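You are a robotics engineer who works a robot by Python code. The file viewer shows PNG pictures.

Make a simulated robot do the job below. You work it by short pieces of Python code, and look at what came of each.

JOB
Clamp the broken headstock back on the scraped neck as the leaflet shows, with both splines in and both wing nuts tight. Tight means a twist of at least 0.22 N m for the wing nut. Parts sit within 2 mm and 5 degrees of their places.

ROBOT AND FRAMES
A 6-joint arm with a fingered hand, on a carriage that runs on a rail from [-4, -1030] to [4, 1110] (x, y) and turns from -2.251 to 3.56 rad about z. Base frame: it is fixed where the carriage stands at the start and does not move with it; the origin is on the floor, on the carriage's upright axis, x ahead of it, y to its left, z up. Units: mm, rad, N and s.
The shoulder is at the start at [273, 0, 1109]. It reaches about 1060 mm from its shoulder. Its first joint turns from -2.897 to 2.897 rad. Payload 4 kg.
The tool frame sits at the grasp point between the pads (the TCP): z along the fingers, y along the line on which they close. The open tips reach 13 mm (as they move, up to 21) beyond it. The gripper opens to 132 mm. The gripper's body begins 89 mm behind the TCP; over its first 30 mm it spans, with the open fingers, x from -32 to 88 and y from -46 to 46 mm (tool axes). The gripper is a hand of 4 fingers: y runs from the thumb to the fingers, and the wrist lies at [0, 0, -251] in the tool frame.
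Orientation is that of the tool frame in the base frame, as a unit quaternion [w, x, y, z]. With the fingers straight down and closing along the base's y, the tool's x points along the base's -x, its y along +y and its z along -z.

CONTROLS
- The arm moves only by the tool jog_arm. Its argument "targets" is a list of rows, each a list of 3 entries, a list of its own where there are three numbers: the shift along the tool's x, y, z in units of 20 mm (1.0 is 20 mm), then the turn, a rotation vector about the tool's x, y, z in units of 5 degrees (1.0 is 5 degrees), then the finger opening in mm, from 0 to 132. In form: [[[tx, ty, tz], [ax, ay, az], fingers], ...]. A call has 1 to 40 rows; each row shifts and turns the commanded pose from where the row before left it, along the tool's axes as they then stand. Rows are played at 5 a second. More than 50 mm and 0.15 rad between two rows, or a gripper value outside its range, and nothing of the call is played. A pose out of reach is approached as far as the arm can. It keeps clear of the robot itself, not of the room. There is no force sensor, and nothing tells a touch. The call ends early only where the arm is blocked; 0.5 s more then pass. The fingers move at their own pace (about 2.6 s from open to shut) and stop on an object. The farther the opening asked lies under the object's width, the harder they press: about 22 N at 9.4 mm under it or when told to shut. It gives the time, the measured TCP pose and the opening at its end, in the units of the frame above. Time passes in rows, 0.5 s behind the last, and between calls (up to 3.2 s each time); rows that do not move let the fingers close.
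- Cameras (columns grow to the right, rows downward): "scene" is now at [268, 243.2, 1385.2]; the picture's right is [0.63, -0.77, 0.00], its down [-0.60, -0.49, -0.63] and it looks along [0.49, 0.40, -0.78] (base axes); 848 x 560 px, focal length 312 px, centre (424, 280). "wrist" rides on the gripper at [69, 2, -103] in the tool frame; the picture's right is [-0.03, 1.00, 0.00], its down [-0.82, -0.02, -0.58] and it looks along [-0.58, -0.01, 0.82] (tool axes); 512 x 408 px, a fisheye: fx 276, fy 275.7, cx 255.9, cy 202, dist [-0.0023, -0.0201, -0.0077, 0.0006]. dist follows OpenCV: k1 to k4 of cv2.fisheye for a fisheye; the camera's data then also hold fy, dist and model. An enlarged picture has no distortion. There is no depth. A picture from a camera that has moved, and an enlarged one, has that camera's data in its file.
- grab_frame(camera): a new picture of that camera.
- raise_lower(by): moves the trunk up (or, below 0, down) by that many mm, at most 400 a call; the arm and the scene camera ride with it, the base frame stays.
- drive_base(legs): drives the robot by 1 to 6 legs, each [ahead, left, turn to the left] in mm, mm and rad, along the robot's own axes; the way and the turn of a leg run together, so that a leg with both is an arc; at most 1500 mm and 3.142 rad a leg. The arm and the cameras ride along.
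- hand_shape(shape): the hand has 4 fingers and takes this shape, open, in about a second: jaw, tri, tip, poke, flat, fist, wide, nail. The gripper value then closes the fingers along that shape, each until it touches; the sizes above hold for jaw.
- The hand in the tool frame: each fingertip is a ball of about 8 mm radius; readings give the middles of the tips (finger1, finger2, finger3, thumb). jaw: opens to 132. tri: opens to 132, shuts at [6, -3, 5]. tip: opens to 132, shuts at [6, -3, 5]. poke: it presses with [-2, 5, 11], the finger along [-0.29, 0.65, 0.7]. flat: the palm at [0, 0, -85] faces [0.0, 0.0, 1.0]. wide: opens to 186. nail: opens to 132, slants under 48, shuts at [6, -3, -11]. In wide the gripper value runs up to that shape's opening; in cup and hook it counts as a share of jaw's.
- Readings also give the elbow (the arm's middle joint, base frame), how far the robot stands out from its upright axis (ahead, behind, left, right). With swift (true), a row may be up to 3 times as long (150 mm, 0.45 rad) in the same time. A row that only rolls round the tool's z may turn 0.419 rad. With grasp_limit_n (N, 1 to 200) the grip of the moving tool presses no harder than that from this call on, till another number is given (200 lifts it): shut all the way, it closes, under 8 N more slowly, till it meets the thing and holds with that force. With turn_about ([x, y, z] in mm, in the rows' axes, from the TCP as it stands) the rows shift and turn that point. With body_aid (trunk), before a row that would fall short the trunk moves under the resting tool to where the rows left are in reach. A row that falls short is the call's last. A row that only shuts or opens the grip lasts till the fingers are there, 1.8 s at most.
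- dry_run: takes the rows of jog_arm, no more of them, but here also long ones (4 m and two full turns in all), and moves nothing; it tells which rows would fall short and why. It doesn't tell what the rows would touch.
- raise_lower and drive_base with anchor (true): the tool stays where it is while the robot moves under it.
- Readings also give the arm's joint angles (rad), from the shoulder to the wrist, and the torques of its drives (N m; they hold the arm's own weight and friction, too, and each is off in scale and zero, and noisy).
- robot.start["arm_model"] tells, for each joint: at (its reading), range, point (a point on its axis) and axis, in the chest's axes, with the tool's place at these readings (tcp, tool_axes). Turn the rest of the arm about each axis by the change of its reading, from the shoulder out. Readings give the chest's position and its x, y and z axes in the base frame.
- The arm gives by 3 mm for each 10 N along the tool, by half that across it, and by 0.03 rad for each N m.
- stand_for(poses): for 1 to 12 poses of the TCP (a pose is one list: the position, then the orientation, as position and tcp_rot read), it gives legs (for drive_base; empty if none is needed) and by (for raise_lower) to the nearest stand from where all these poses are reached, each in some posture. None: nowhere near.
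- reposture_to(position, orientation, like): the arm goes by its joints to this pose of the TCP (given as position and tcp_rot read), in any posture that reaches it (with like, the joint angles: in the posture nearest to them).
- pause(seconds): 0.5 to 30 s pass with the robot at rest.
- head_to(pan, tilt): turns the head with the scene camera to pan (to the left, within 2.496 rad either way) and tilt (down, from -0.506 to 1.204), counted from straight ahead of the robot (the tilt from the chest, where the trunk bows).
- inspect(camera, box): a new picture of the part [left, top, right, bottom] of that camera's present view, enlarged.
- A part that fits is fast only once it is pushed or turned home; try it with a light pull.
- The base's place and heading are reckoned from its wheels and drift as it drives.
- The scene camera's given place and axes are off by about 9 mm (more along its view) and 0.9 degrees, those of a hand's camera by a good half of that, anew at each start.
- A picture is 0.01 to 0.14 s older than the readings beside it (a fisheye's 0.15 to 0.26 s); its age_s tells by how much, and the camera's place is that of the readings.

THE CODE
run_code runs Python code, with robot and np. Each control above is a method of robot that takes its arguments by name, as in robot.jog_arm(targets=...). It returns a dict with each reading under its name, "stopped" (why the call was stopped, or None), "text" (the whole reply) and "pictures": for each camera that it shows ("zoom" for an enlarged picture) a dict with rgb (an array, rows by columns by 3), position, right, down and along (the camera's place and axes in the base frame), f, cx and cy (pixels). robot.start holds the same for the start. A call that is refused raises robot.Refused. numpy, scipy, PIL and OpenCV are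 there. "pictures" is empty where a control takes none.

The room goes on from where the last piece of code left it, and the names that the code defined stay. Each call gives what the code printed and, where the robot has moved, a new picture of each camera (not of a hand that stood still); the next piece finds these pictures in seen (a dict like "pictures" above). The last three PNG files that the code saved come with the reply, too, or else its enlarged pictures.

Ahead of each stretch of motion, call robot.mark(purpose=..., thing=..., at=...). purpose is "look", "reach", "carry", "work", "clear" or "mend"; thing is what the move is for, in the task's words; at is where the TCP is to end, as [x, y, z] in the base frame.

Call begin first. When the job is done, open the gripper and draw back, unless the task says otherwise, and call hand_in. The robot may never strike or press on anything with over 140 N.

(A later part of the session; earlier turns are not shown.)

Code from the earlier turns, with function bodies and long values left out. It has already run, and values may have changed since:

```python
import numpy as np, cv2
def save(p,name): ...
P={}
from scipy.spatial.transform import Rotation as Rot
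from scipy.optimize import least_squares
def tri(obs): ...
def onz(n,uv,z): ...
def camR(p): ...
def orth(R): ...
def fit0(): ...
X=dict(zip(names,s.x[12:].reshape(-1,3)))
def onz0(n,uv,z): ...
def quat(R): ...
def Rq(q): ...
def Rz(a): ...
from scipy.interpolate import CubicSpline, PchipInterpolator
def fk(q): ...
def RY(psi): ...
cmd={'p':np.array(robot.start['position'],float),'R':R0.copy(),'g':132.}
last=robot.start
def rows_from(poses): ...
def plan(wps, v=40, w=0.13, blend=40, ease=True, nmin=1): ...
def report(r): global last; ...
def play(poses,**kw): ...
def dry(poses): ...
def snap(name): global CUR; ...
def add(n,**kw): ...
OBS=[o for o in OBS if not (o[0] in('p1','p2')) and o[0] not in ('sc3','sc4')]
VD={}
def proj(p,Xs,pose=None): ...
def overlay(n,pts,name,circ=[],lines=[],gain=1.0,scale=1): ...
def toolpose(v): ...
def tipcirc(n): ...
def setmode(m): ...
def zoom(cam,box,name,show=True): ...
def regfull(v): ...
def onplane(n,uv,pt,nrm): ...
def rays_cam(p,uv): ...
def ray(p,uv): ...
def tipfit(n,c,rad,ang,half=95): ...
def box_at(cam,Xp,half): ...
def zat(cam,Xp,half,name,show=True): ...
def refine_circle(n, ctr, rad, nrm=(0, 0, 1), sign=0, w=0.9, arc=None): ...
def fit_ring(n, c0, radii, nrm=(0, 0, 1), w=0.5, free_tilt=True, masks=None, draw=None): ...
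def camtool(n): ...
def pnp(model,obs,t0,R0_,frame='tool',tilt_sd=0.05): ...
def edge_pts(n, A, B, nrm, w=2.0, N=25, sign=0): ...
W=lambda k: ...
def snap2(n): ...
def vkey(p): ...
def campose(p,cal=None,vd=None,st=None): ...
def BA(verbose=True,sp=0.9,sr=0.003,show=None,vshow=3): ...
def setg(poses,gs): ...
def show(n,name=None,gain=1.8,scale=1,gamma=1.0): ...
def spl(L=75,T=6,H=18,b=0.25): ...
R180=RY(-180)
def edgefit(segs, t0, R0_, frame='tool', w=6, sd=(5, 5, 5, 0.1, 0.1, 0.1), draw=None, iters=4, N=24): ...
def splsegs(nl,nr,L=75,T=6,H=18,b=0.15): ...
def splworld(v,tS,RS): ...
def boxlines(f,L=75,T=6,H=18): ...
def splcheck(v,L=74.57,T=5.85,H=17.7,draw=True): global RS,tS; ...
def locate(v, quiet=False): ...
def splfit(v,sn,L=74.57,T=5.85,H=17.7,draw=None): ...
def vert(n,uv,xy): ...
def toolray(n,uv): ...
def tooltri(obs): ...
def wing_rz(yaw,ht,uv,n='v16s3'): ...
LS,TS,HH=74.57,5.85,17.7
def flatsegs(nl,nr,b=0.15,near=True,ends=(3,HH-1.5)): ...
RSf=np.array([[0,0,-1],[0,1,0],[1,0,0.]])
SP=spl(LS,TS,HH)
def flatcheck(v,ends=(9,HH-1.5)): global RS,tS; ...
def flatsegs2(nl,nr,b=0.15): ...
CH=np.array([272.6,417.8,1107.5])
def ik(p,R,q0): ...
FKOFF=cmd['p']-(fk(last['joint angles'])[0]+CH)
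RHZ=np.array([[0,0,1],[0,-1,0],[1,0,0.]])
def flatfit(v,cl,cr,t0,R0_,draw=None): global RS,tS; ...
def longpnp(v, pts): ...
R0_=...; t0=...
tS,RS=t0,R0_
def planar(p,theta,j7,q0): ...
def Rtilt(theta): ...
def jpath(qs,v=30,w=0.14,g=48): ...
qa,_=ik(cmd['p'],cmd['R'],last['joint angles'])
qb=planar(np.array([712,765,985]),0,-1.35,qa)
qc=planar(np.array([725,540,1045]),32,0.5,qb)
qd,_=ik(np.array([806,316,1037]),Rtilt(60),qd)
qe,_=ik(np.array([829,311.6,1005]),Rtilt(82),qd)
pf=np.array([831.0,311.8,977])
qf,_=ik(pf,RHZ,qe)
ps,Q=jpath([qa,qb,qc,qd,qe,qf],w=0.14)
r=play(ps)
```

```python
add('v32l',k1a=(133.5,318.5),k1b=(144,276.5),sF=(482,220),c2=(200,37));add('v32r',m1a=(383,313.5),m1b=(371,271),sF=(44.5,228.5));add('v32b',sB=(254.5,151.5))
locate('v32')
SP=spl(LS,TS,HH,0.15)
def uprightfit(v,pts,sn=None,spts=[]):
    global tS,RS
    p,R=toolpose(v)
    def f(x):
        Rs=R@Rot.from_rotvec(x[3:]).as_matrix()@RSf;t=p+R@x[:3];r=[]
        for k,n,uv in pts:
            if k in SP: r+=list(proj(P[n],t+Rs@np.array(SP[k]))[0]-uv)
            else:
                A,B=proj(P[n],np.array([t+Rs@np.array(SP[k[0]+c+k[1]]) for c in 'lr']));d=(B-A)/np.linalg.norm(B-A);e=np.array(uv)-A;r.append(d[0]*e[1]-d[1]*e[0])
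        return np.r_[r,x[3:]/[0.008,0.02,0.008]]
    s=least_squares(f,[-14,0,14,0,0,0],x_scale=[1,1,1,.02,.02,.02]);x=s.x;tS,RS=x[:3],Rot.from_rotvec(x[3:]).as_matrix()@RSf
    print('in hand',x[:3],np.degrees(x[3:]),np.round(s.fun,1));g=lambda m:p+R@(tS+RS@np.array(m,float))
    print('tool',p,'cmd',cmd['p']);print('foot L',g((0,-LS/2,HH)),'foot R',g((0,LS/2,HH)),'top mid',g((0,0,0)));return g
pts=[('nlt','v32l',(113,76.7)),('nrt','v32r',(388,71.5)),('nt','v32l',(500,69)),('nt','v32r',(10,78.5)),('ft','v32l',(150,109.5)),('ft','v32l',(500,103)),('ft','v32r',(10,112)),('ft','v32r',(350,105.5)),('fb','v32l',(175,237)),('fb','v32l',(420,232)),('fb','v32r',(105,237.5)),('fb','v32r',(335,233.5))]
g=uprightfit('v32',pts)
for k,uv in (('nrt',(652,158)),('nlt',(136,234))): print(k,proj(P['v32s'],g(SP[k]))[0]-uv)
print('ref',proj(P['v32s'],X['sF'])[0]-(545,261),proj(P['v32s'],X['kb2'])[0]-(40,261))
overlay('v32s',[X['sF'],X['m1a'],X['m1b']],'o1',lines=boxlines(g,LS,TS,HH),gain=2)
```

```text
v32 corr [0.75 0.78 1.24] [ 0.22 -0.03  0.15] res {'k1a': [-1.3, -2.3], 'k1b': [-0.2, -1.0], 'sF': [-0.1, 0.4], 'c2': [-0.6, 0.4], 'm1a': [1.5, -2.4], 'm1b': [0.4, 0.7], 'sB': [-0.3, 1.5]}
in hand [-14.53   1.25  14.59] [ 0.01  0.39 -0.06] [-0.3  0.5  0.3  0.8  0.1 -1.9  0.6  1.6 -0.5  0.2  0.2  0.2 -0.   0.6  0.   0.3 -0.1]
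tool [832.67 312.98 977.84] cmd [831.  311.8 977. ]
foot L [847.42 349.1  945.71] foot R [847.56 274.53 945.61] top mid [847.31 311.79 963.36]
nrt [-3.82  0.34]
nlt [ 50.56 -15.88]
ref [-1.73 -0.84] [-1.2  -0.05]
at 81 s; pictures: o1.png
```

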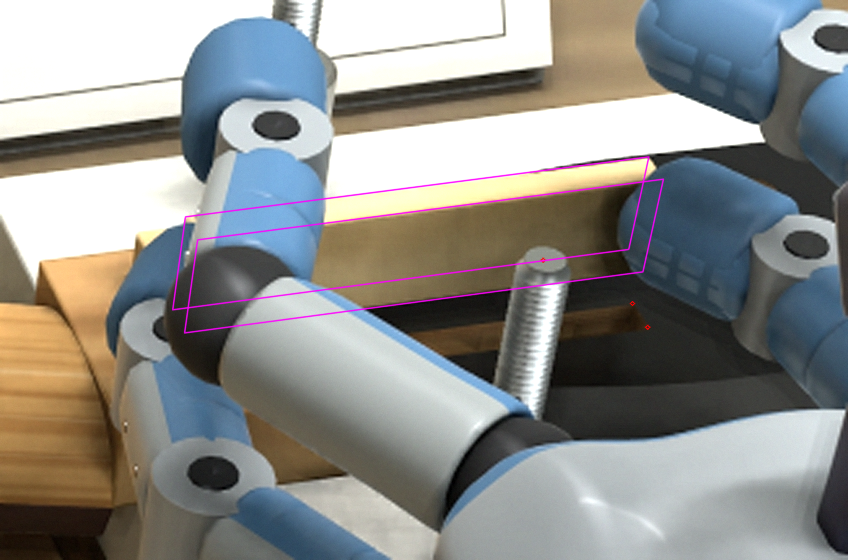

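```python
Rn=Rz(-0.35)@cmd['R'];p0=cmd['p']+[-2.6,-0.35,0]
r=play([(p0-[0,0,h],Rn,48) for h in (2.5,5.5,7.3)])
def upcheck(v):
    snap2(v);zoom('wrist',[170,190,270,290],v+'l',False);zoom('wrist',[255,188,355,288],v+'r',False);show(v+'l',gain=1.1,scale=2);show(v+'r',gain=1.3,scale=2);zat('scene',np.array([845,311,950]),18,v+'s',False);show(v+'s',gain=2)
upcheck('v33')
```

```text
t 81.4 stop None pos [827.5 311.  969.1] err [-0.9  -0.45 -0.6 ] roterr(deg) [-0.16 -0.08  0.03] grip 50.4
  q [0.337, 0.887, 0.0, 2.449, -0.34, -1.758, 1.504] tau [-0.1, -22.99, -0.05, -0.39, -0.22, -1.29, -0.01] chest [272.6, 417.7, 1107.5]
at 81 s; pictures: scene, wrist, v33l.png, v33r.png, v33s.png
```

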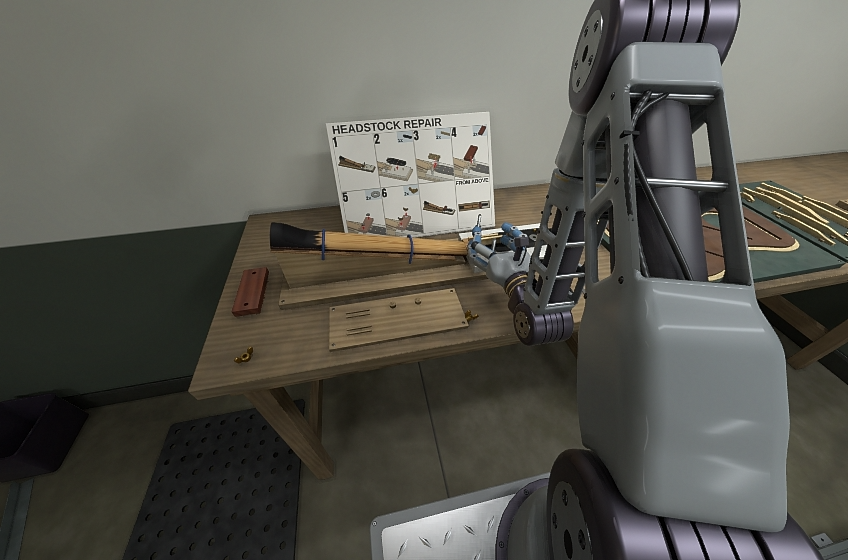

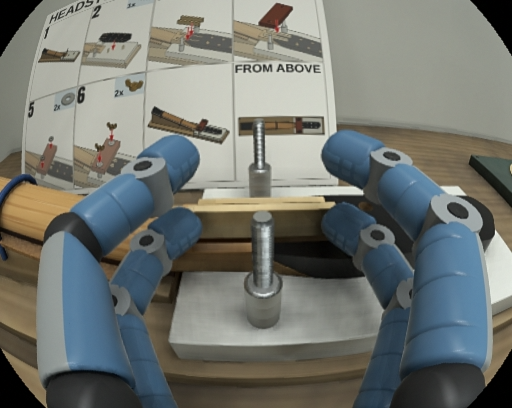

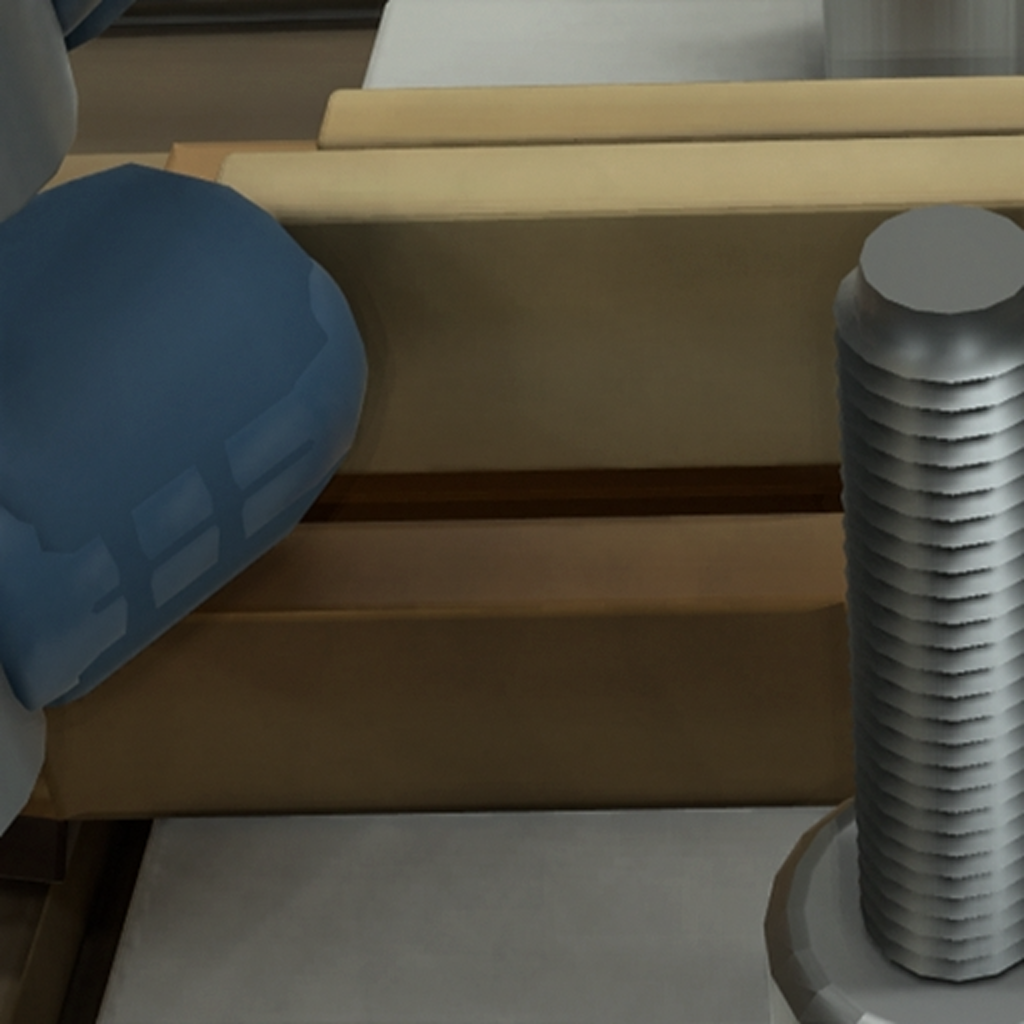

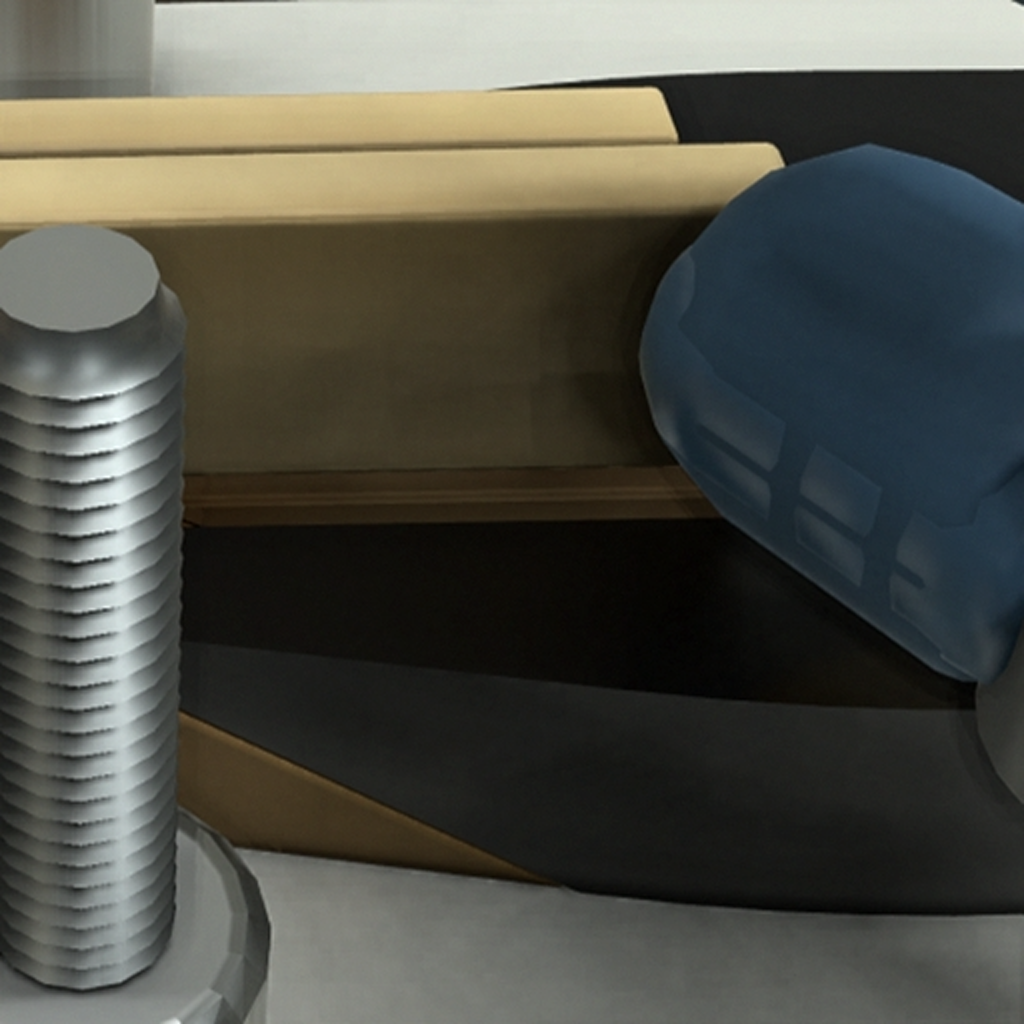

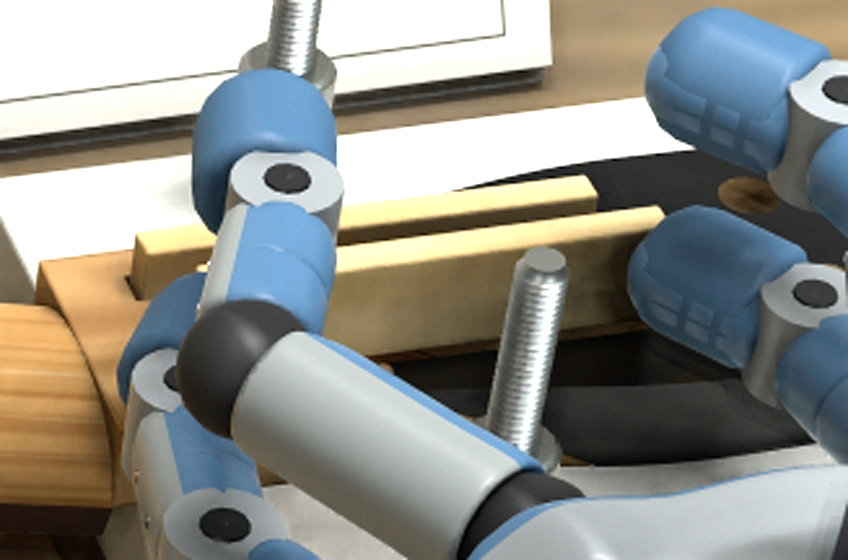

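```python
zoom('wrist',[230,108,290,168],'v33b',False)
uvB,rr,c=refine_circle('v33b',X['sB']+[0,0,0],3.0,w=1.5,sign=0);print(uvB,rr)
add('v33l',sF=(472,129.5),kb2=(87,71.5));add('v33r',sF=(39,139));
show('v33b',gain=1.2)
def locate2(v,lines):
    ob=[o for o in OBS if vkey(P[o[1]])==v and o[0] in X]
    def f(x):
        VD[v]=x;r=list(np.concatenate([proj(P[n],X[k])[0]-uv for k,n,uv in ob]))
        for A,B,n,uv in lines:
            a,b=proj(P[n],np.array([A,B]));d=(b-a)/np.linalg.norm(b-a);e=np.array(uv)-a;r.append(d[0]*e[1]-d[1]*e[0])
        return np.r_[r,x[:3]/1.0,x[3:]/0.003]
    s=least_squares(f,np.zeros(6),loss='soft_l1',f_scale=2,x_scale=[1,1,1,.003,.003,.003]);VD[v]=s.x
    print(v,'corr',s.x[:3],np.degrees(s.x[3:]),[k for k,_,_ in ob],np.round(s.fun[:-6],1))
```

```text
(np.float64(220.51363837391682), np.float64(95.4231949420249)) 3.416110585904373
at 81 s; pictures: v33b.png
```

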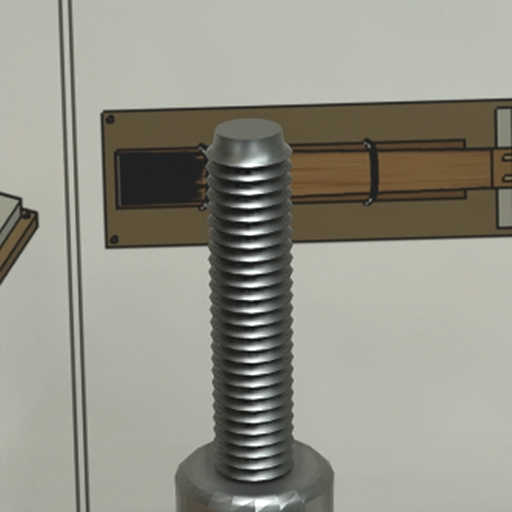

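```python
add('v33b',sB=(247.5,131))
zoom('wrist',[145,250,215,370],'v33c');zoom('wrist',[420,160,500,230],'v33d');zoom('wrist',[295,160,355,210],'v33e')
```

```text
at 81 s; pictures: v33c.png, v33d.png, v33e.png
```

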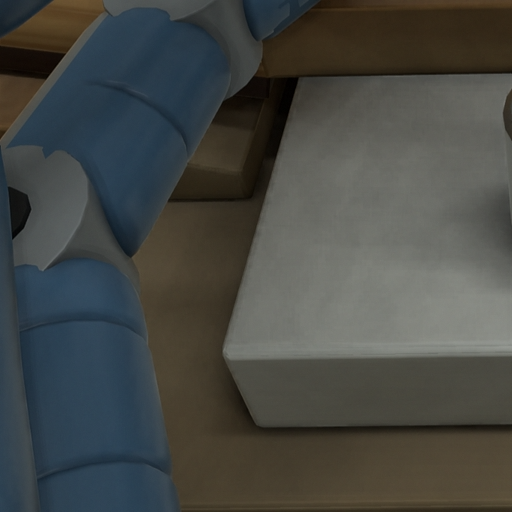

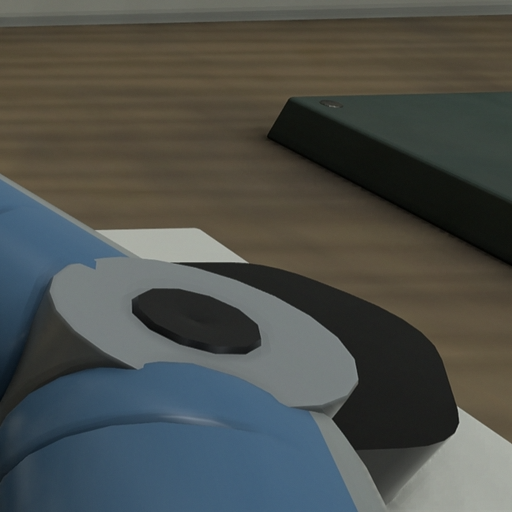

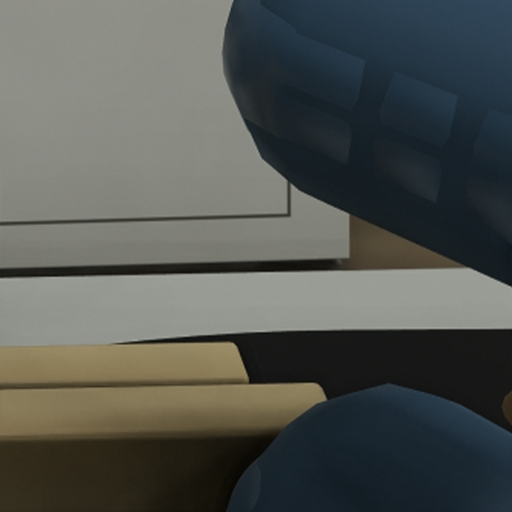

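```python
add('v33c',c1=(223,352),c1b=(257,428));add('v33d',c3=(196,228));add('v33e',lf=(350,258),lf2=(289,214));add('v32r',lf=(409,15.5))
add('v33s',sF=(545,261),kb2=(40,261))
BA(show=['k1a','k1b','m1a','m1b','sF','sB','kb2'],vshow=2)
RIM=[(X['k1a'],X['k1a']-[0.05,30,0],'v33l',(155,260.5)),(X['k1a'],X['k1a']-[0.05,30,0],'v33l',(415,256.5)),(X['m1a'],X['m1a']+[0.05,30,0],'v33r',(100,263.5)),(X['m1a'],X['m1a']+[0.05,30,0],'v33r',(350,259.5))]
locate2('v33',RIM)
pts33=[(k,n.replace('v32','v33'),uv) for k,n,uv in pts]
g=uprightfit('v33',pts33)
print('scene',proj(P['v33s'],g(SP['nrt']))[0]-(659,206),'ref',proj(P['v33s'],X['sF'])[0]-(545,261))
overlay('v33s',[X['sF'],X['m1a'],X['m1b']],'o1',lines=boxlines(g,LS,TS,HH),gain=2)
```

```text
cost 123.5 n 823 wrist [-0.03 -0.76 -2.25] [ 0.27  0.13 -0.01] +- [0.3  0.45 0.63] [0.07 0.06 0.08]
  v32 [0.68 0.75 1.21] [ 0.22 -0.02  0.1 ]
  v33 [2.05 1.09 2.74] [0.13 0.02 0.01]
  S1 [ 0.82  0.3  -0.1 ] [ 0.06 -0.03 -0.01]
  k1a [841.7  349.55 936.85] [0.52 0.57 0.67]
  k1b [848.17 349.46 936.73] [0.53 0.58 0.68]
  m1a [841.36 273.49 936.88] [0.48 0.52 0.68]
  m1b [847.86 273.46 936.84] [0.48 0.52 0.68]
  sF [806.32 311.7  981.54] [0.48 0.52 0.67]
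  sB [906.23 311.62 981.55] [0.55 0.6  0.67]
  kb2 [877.83 361.37 936.76] [0.56 0.61 0.68]
 st 1 [ 0.25 -0.74] 0.03803878846708889
big: [('m2a', 'v15s', [-1.9, 3.4]), ('k1a', 'v23s', [2.1, 3.6]), ('nutL', 'w2', [2.0, 2.4])]
v33 corr [2.08 1.09 2.76] [0.12 0.02 0.02] ['sF', 'kb2', 'sF', 'sB', 'c1', 'c1b', 'c3', 'lf', 'lf2'] [ 2.5  0.6  0.3  0.4 -2.3  0.6 -0.  -0.4 -1.   0.4  0.8 -0.1  0.7  0.5 -0.9  0.3  0.2  0.8  0.   0.9 -1.2 -1.9]
in hand [-14.37   0.45  14.74] [ 0.08  0.46 -0.11] [-0.3  0.6  0.3  0.7  0.1 -1.9  0.6  1.6 -0.5  0.3  0.3  0.2 -0.1  0.5  0.2  0.4 -0.2]
tool [829.91 311.91 971.86] cmd [828.4  311.45 969.7 ]
foot L [844.94 348.62 939.72] foot R [844.69 274.05 939.91] top mid [844.66 311.38 957.51]
scene [-7.23 -7.69] ref [-1.46 -1.49]
at 81 s; pictures: o1.png
```

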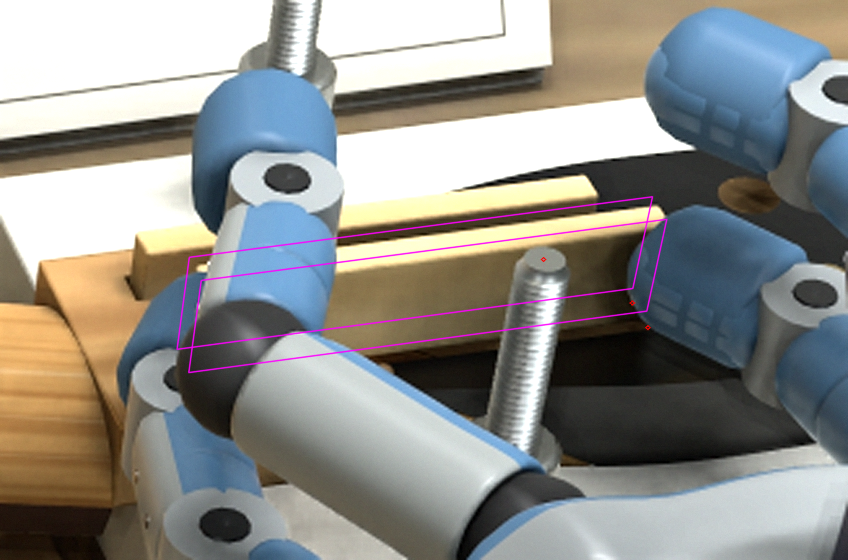

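```python
print([(n,P[n]['age_s']) for n in ('v33l','v33r','v33s','v33b','v33c')])
r=robot.pause(seconds=0.5);report(r)
upcheck('v34')
for a,b in (('v33l','v34l'),('v33s','v34s')):
    A=cv2.cvtColor(P[a]['rgb'],cv2.COLOR_RGB2GRAY).astype(np.float32);B=cv2.cvtColor(P[b]['rgb'],cv2.COLOR_RGB2GRAY).astype(np.float32)
    y0,y1,x0,x1=(90,200,410,510) if a=='v33l' else (250,340,760,846)
    m=cv2.matchTemplate(B,A[y0:y1,x0:x1-8],cv2.TM_CCOEFF_NORMED);_,v,_,l=cv2.minMaxLoc(m);print(a,b,l[0]-x0,l[1]-y0,v)
```

```text
[('v33l', 0.179), ('v33r', 0.179), ('v33s', 0.015), ('v33b', 0.179), ('v33c', 0.179)]
t 81.9 stop None pos [827.6 311.  969. ] err [-0.8  -0.45 -0.7 ] roterr(deg) [-0.08 -0.08  0.11] grip 50.4
  q [0.337, 0.887, 0.0, 2.449, -0.34, -1.758, 1.504] tau [-0.12, -23.41, 0.01, -0.65, -0.14, -1.18, 0.0] chest [272.6, 417.8, 1107.5]
v33l v34l -11 -20 0.8330141305923462
v33s v34s 0 0 0.9931744337081909
at 82 s; pictures: scene, wrist, v34l.png, v34r.png, v34s.png
```

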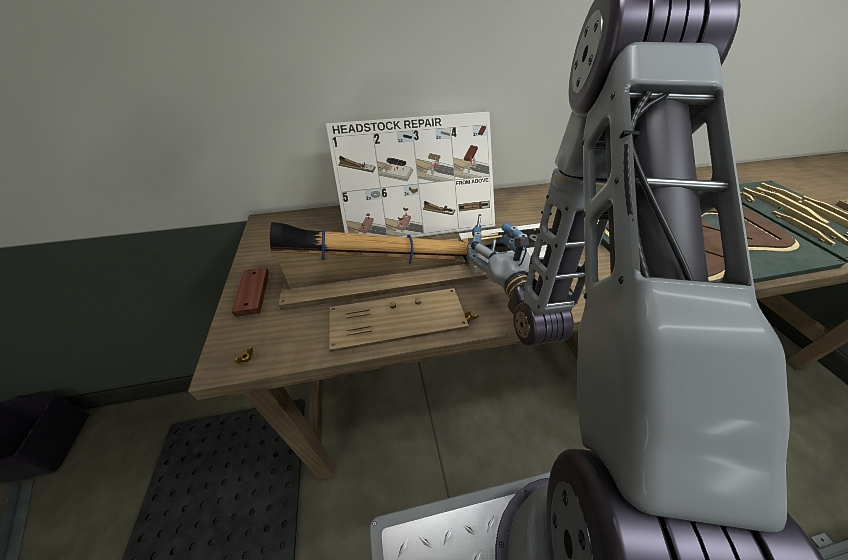

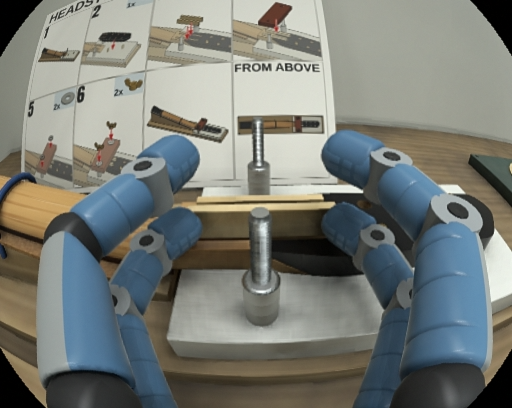

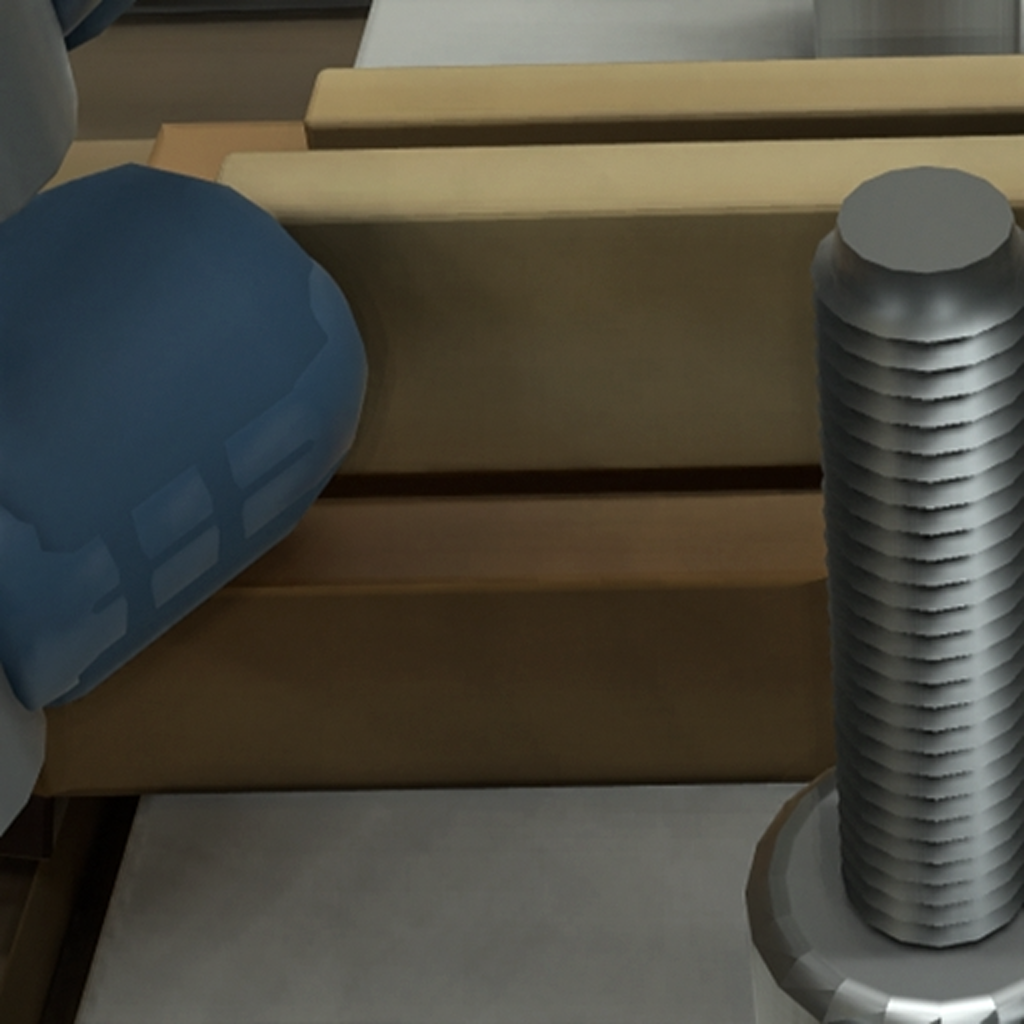

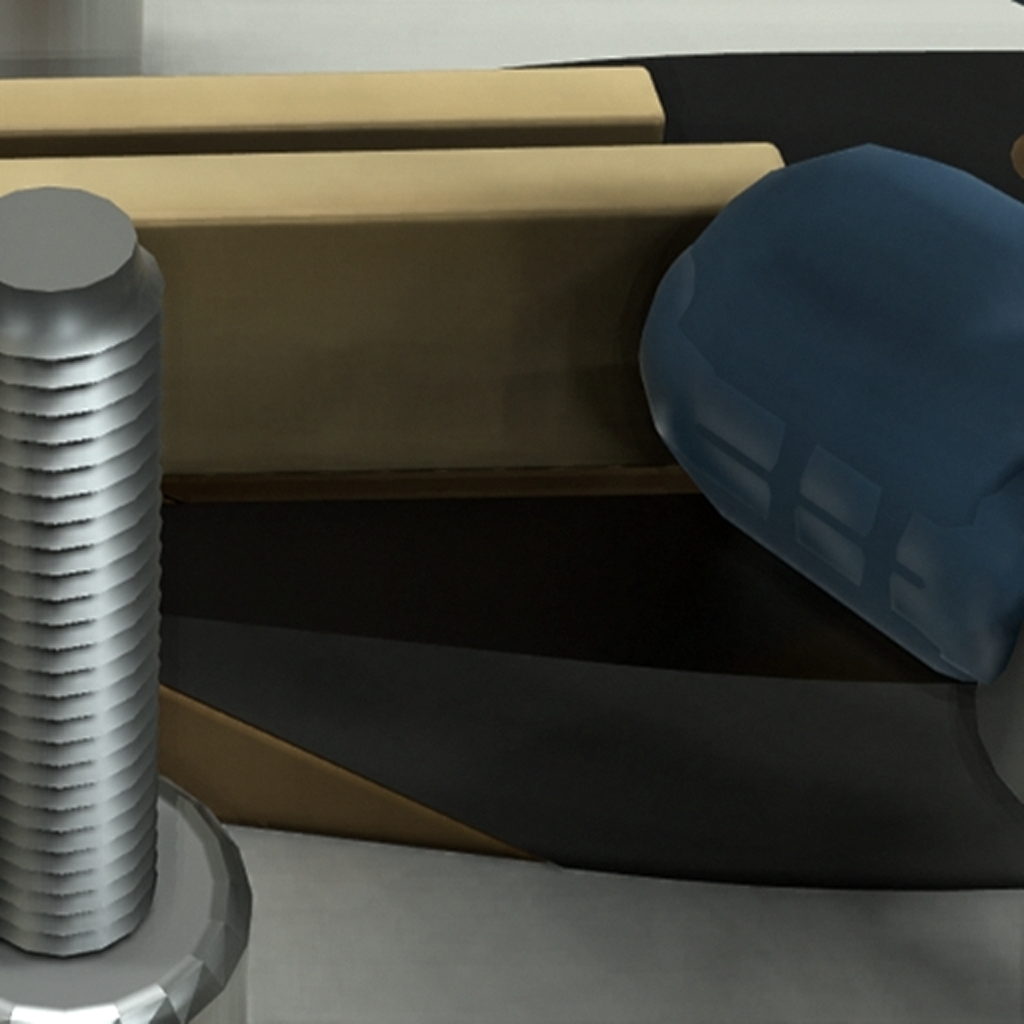

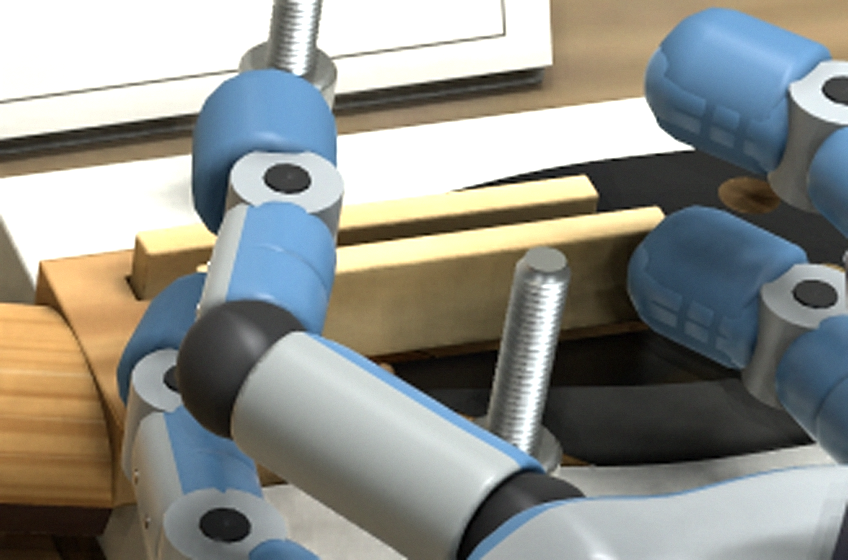

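```python
def transfer(k,src,dst,half=22,rng=45):
    uv=[o[2] for o in OBS if o[0]==k and o[1]==src][0];A=P[src]['rgb'].astype(np.float32).mean(2);B=P[dst]['rgb'].astype(np.float32).mean(2)
    pad=half+rng+2;A=np.pad(A,pad,mode='edge');B=np.pad(B,pad,mode='edge');u,v=int(round(uv[0]))+pad,int(round(uv[1]))+pad
    T=A[v-half:v+half,u-half:u+half];S=B[v-half-rng:v+half+rng,u-half-rng:u+half+rng];m=cv2.matchTemplate(S,T,cv2.TM_CCOEFF_NORMED);_,sc,_,(x,y)=cv2.minMaxLoc(m)
    sub=lambda a,b,c:0.5*(a-c)/(a-2*b+c)
    dx=x-rng+(sub(*m[y,x-1:x+2]) if 0<x<m.shape[1]-1 else 0);dy=y-rng+(sub(*m[y-1:y+2,x]) if 0<y<m.shape[0]-1 else 0)
    if sc>0.8: add(dst,**{k:(float(uv[0]+dx),float(uv[1]+dy))})
    return round(sc,2),round(float(dx),1),round(float(dy),1)
BOX={'b':[230,108,290,168],'c':[145,250,215,370],'d':[420,160,500,230],'e':[295,160,355,210]}
def carry_over(v0,v1):
    for s_,b in BOX.items():
        zoom('wrist',b,v1+s_,False)
        for k,n,uv in list(OBS):
            if n==v0+s_: print(k,transfer(k,n,v1+s_,half=40 if k=='sB' else 22),end=' ')
    print()
carry_over('v33','v34')
add('v34l',sF=(463.5,109.5),kb2=(81,62));add('v34r',sF=(25,119.5))
def rim(v,a,b,c,d): return [(X['k1a'],X['k1a']-[0.05,30,0],v+'l',a),(X['k1a'],X['k1a']-[0.05,30,0],v+'l',b),(X['m1a'],X['m1a']+[0.05,30,0],v+'r',c),(X['m1a'],X['m1a']+[0.05,30,0],v+'r',d)]
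locate2('v34',rim('v34',(160,249),(405,245.5),(90,251.5),(345,246.5)))
g=uprightfit('v34',[(k,n.replace('v32','v34'),uv) for k,n,uv in pts])
print('scene',proj(P['v34s'],g(SP['nrt']))[0]-(659,206),'ref',proj(P['v34s'],X['sF'])[0]-(545,261))
overlay('v34s',[X['sF'],X['m1a'],X['m1b']],'o1',lines=boxlines(g,LS,TS,HH),gain=2)
```

```text
sB (0.79, -8.8, -13.6) c1 (0.99, -5.7, -10.7) c1b (0.99, -4.9, -9.3) c3 (1.0, -3.5, -4.9) lf (0.96, -5.5, -10.7) lf2 (0.78, -6.1, -7.8) 
v34 corr [1.24 0.57 1.81] [ 0.14 -0.01 -0.  ] ['c1', 'c1b', 'c3', 'lf', 'sF', 'kb2', 'sF'] [-1.   0.8  0.7 -0.1  0.9 -0.3 -0.9  1.9 -0.3  0.9  0.4  0.1  0.5  0.7  0.7  2.  -1.2 -1.2]
in hand [-14.41   0.73  14.7 ] [ 0.07  0.44 -0.12] [-0.3  0.5  0.3  0.7  0.1 -1.9  0.6  1.6 -0.5  0.3  0.3  0.2 -0.1  0.5  0.2  0.4 -0.3]
tool [829.16 311.38 970.81] cmd [828.4  311.45 969.7 ]
foot L [844.13 347.88 938.68] foot R [843.95 273.31 938.76] top mid [843.88 310.62 956.42]
scene [-1.76  1.07] ref [-1.18 -0.99]
at 82 s; pictures: o1.png
```

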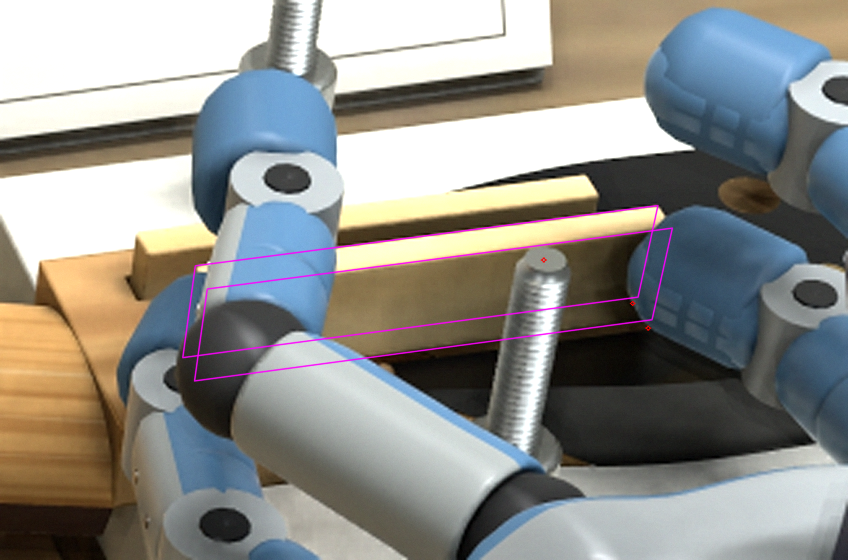

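```python
add('v34b',sB=(238.7,117.4))
p0=cmd['p']+[0.72,0.85,-1.0]
r=play([(p0,Rn,48)]*3)
upcheck('v35');carry_over('v34','v35')
for k,n in (('sF','l'),('kb2','l'),('sF','r')): print(k,transfer(k,'v34'+n,'v35'+n,half=26 if k=='sF' else 12))
```

```text
t 82.6 stop None pos [829.6 310.9 968.8] err [ 0.48 -1.4   0.1 ] roterr(deg) [-0.08 -0.16  0.11] grip 50.4
  q [0.333, 0.89, 0.0, 2.445, -0.335, -1.758, 1.504] tau [-0.03, -23.3, -0.07, -0.3, -0.12, -1.21, 0.02] chest [272.6, 417.8, 1107.5]
sB (0.94, 9.3, -5.6) c1 (1.0, 2.0, 6.1) c1b (0.99, 2.1, 6.2) c3 (1.0, 8.9, -1.0) lf (0.99, 8.6, -1.8) 
sF (0.95, 13.2, -0.9)
kb2 (1.0, 3.0, -0.9)
sF (0.96, 12.8, -0.8)
at 83 s; pictures: scene, wrist, v35l.png, v35r.png, v35s.png
```

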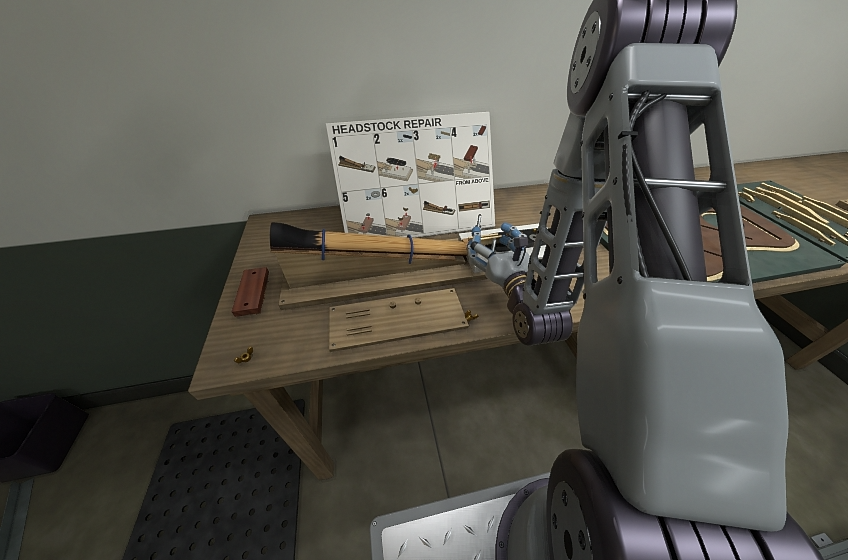

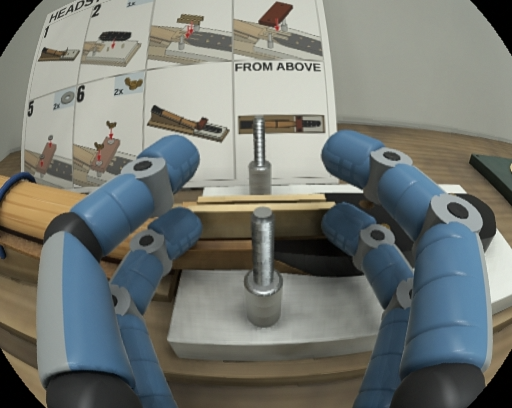

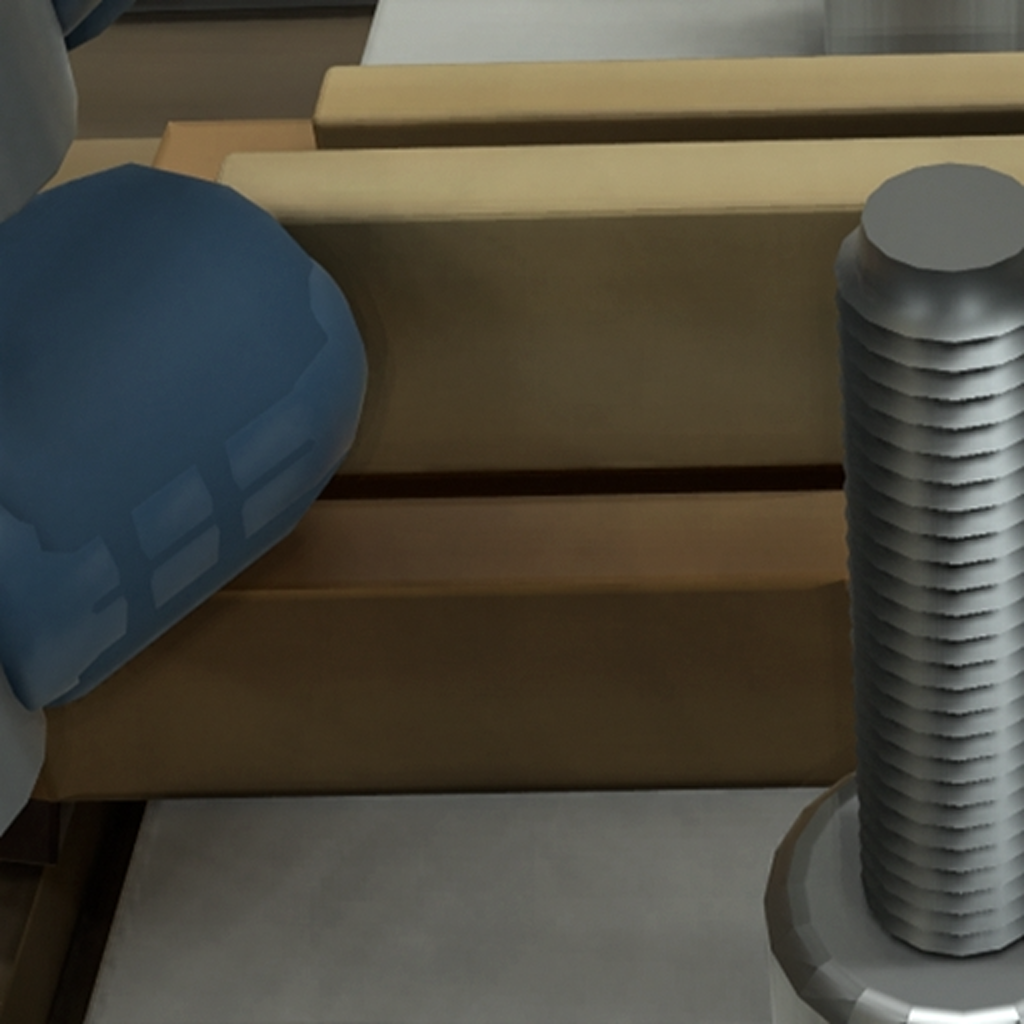

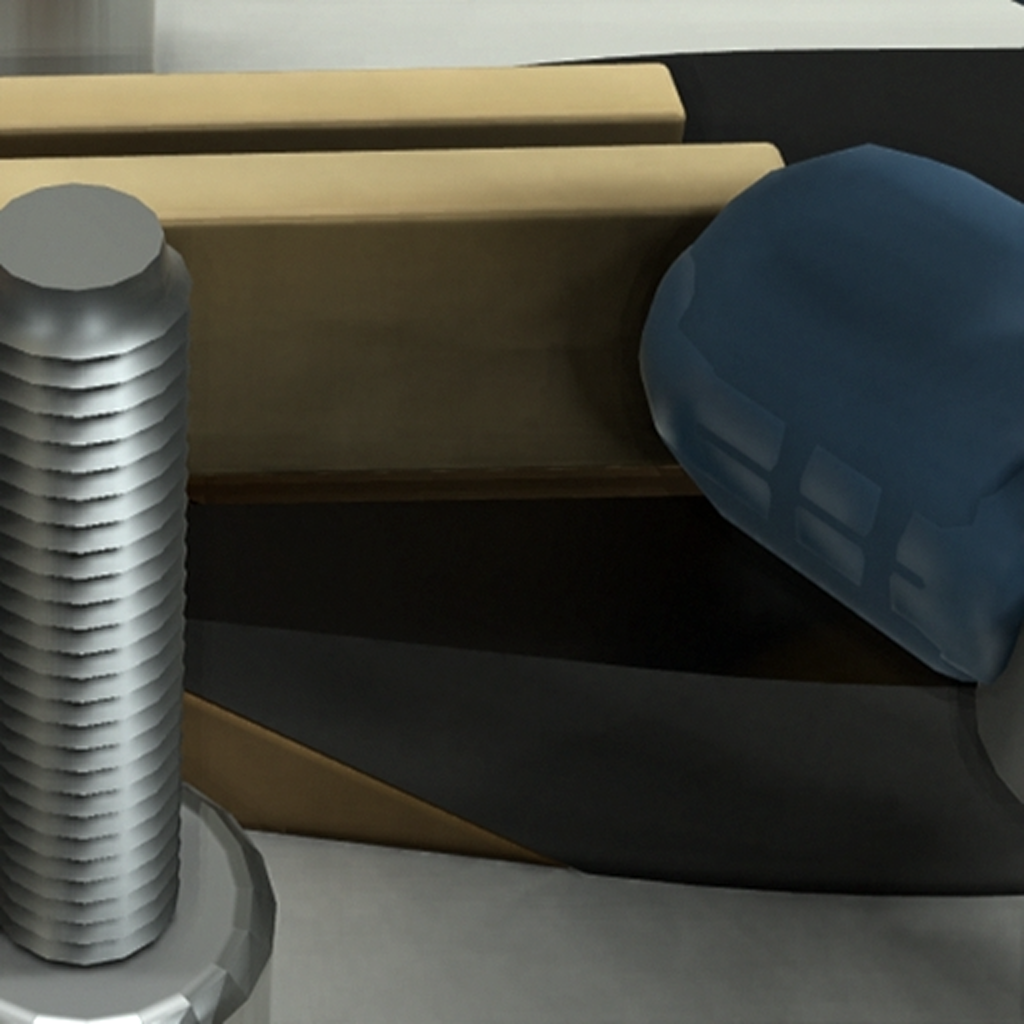

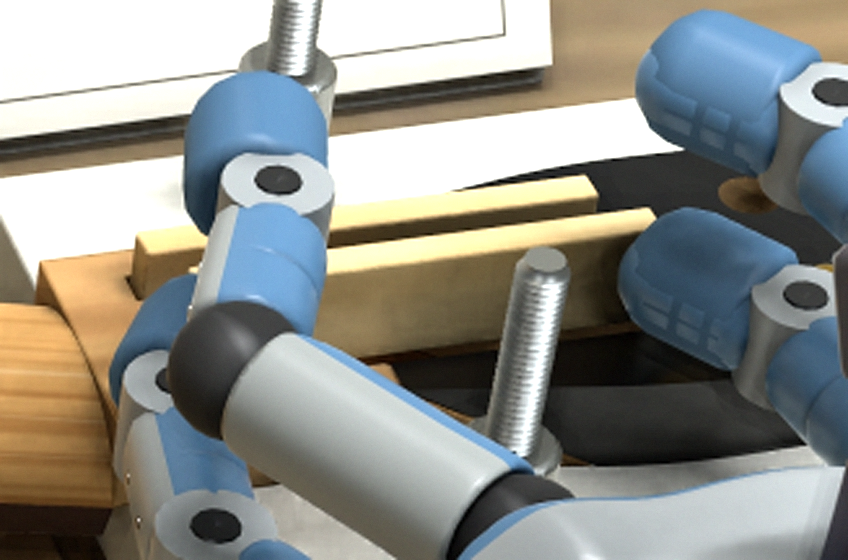

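```python
locate2('v35',rim('v35',(160,249.5),(410,245.5),(100,251.5),(345,247)))
g=uprightfit('v35',[(k,n.replace('v32','v35'),uv) for k,n,uv in pts])
print('scene',proj(P['v35s'],g(SP['nrt']))[0]-(650,208),'ref',proj(P['v35s'],X['sF'])[0]-(545,261))
```

```text
v35 corr [0.33 1.63 1.12] [0.12 0.04 0.07] ['sB', 'c1', 'c1b', 'c3', 'lf', 'sF', 'kb2', 'sF'] [-0.1 -1.6 -0.6  0.4  1.2 -0.1  0.4 -0.  -0.9  2.9 -0.6  0.6  0.9  0.5  0.4  0.4  0.1  1.  -0.4 -0.7]
in hand [-14.41   0.86  14.7 ] [ 0.03  0.44 -0.07] [-0.3  0.5  0.3  0.7  0.1 -1.9  0.6  1.6 -0.5  0.3  0.3  0.2 -0.1  0.6  0.1  0.4 -0.2]
tool [830.26 312.34 969.92] cmd [829.12 312.3  968.7 ]
foot L [845.23 348.73 937.83] foot R [845.09 274.16 937.87] top mid [844.98 311.46 955.55]
scene [-1.93 -0.16] ref [-1.43 -1.4 ]
at 83 s; pictures: none, as the robot has not moved
```

```python
Rn=Rz(-0.1)@cmd['R'];p0=cmd['p']+[-0.35,0,0]
r=play([(p0+[0,0,-0.4],Rn,48),(p0+[0,0,-1.2],Rn,48),(p0+[0,0,-2.0],Rn,48)]);r=robot.pause(seconds=0.5);report(r)
upcheck('v36');carry_over('v35','v36')
for k,n in (('sF','l'),('kb2','l'),('sF','r')): print(k,transfer(k,'v35'+n,'v36'+n,half=26 if k=='sF' else 12))
locate2('v36',[]);g=uprightfit('v36',[(k,n.replace('v32','v36'),uv) for k,n,uv in pts])
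```

```text
t 83.5 stop None pos [828.3 312.  967.1] err [-0.47 -0.3   0.4 ] roterr(deg) [-0.08 -0.16 -0.12] grip 50.4
  q [0.328, 0.895, 0.0, 2.445, -0.323, -1.765, 1.508] tau [0.17, -21.45, -0.19, -0.26, -0.19, -0.62, -0.06] chest [272.5, 417.8, 1107.5]
t 84.2 stop None pos [828.  312.  966.1] err [-0.77 -0.3  -0.6 ] roterr(deg) [-0.08  0.   -0.12] grip 50.4
  q [0.328, 0.897, 0.0, 2.445, -0.323, -1.765, 1.504] tau [-0.13, -23.8, -0.03, -0.6, -0.12, -1.21, 0.01] chest [272.6, 417.8, 1107.5]
sB (0.79, -8.4, -30.1) c1 (0.99, -2.3, -10.7) c1b (0.99, -1.7, -9.1) c3 (1.0, -3.7, -13.0) lf (0.73, -13.4, -22.7) 
sF (0.41, 0.9, -31.5)
kb2 (0.88, -6.4, -15.9)
sF (0.47, 1.9, -30.9)
v36 corr [1.44 0.51 1.12] [ 0.09 -0.03 -0.03] ['c1', 'c1b', 'c3', 'kb2'] [-1.   0.1  0.9 -0.1 -0.2  0.2  0.2 -0.3]
in hand [-14.28   0.91  14.79] [ 0.    0.5  -0.04] [-0.3  0.5  0.3  0.7  0.1 -1.9  0.6  1.6 -0.5  0.3  0.3  0.2 -0.1  0.6  0.   0.4 -0.1]
tool [829.76 312.32 967.22] cmd [828.77 312.3  966.7 ]
foot L [845.08 348.54 935.24] foot R [844.35 273.98 935.27] top mid [844.55 311.27 952.95]
at 84 s; pictures: scene, wrist, v36l.png, v36r.png, v36s.png
```

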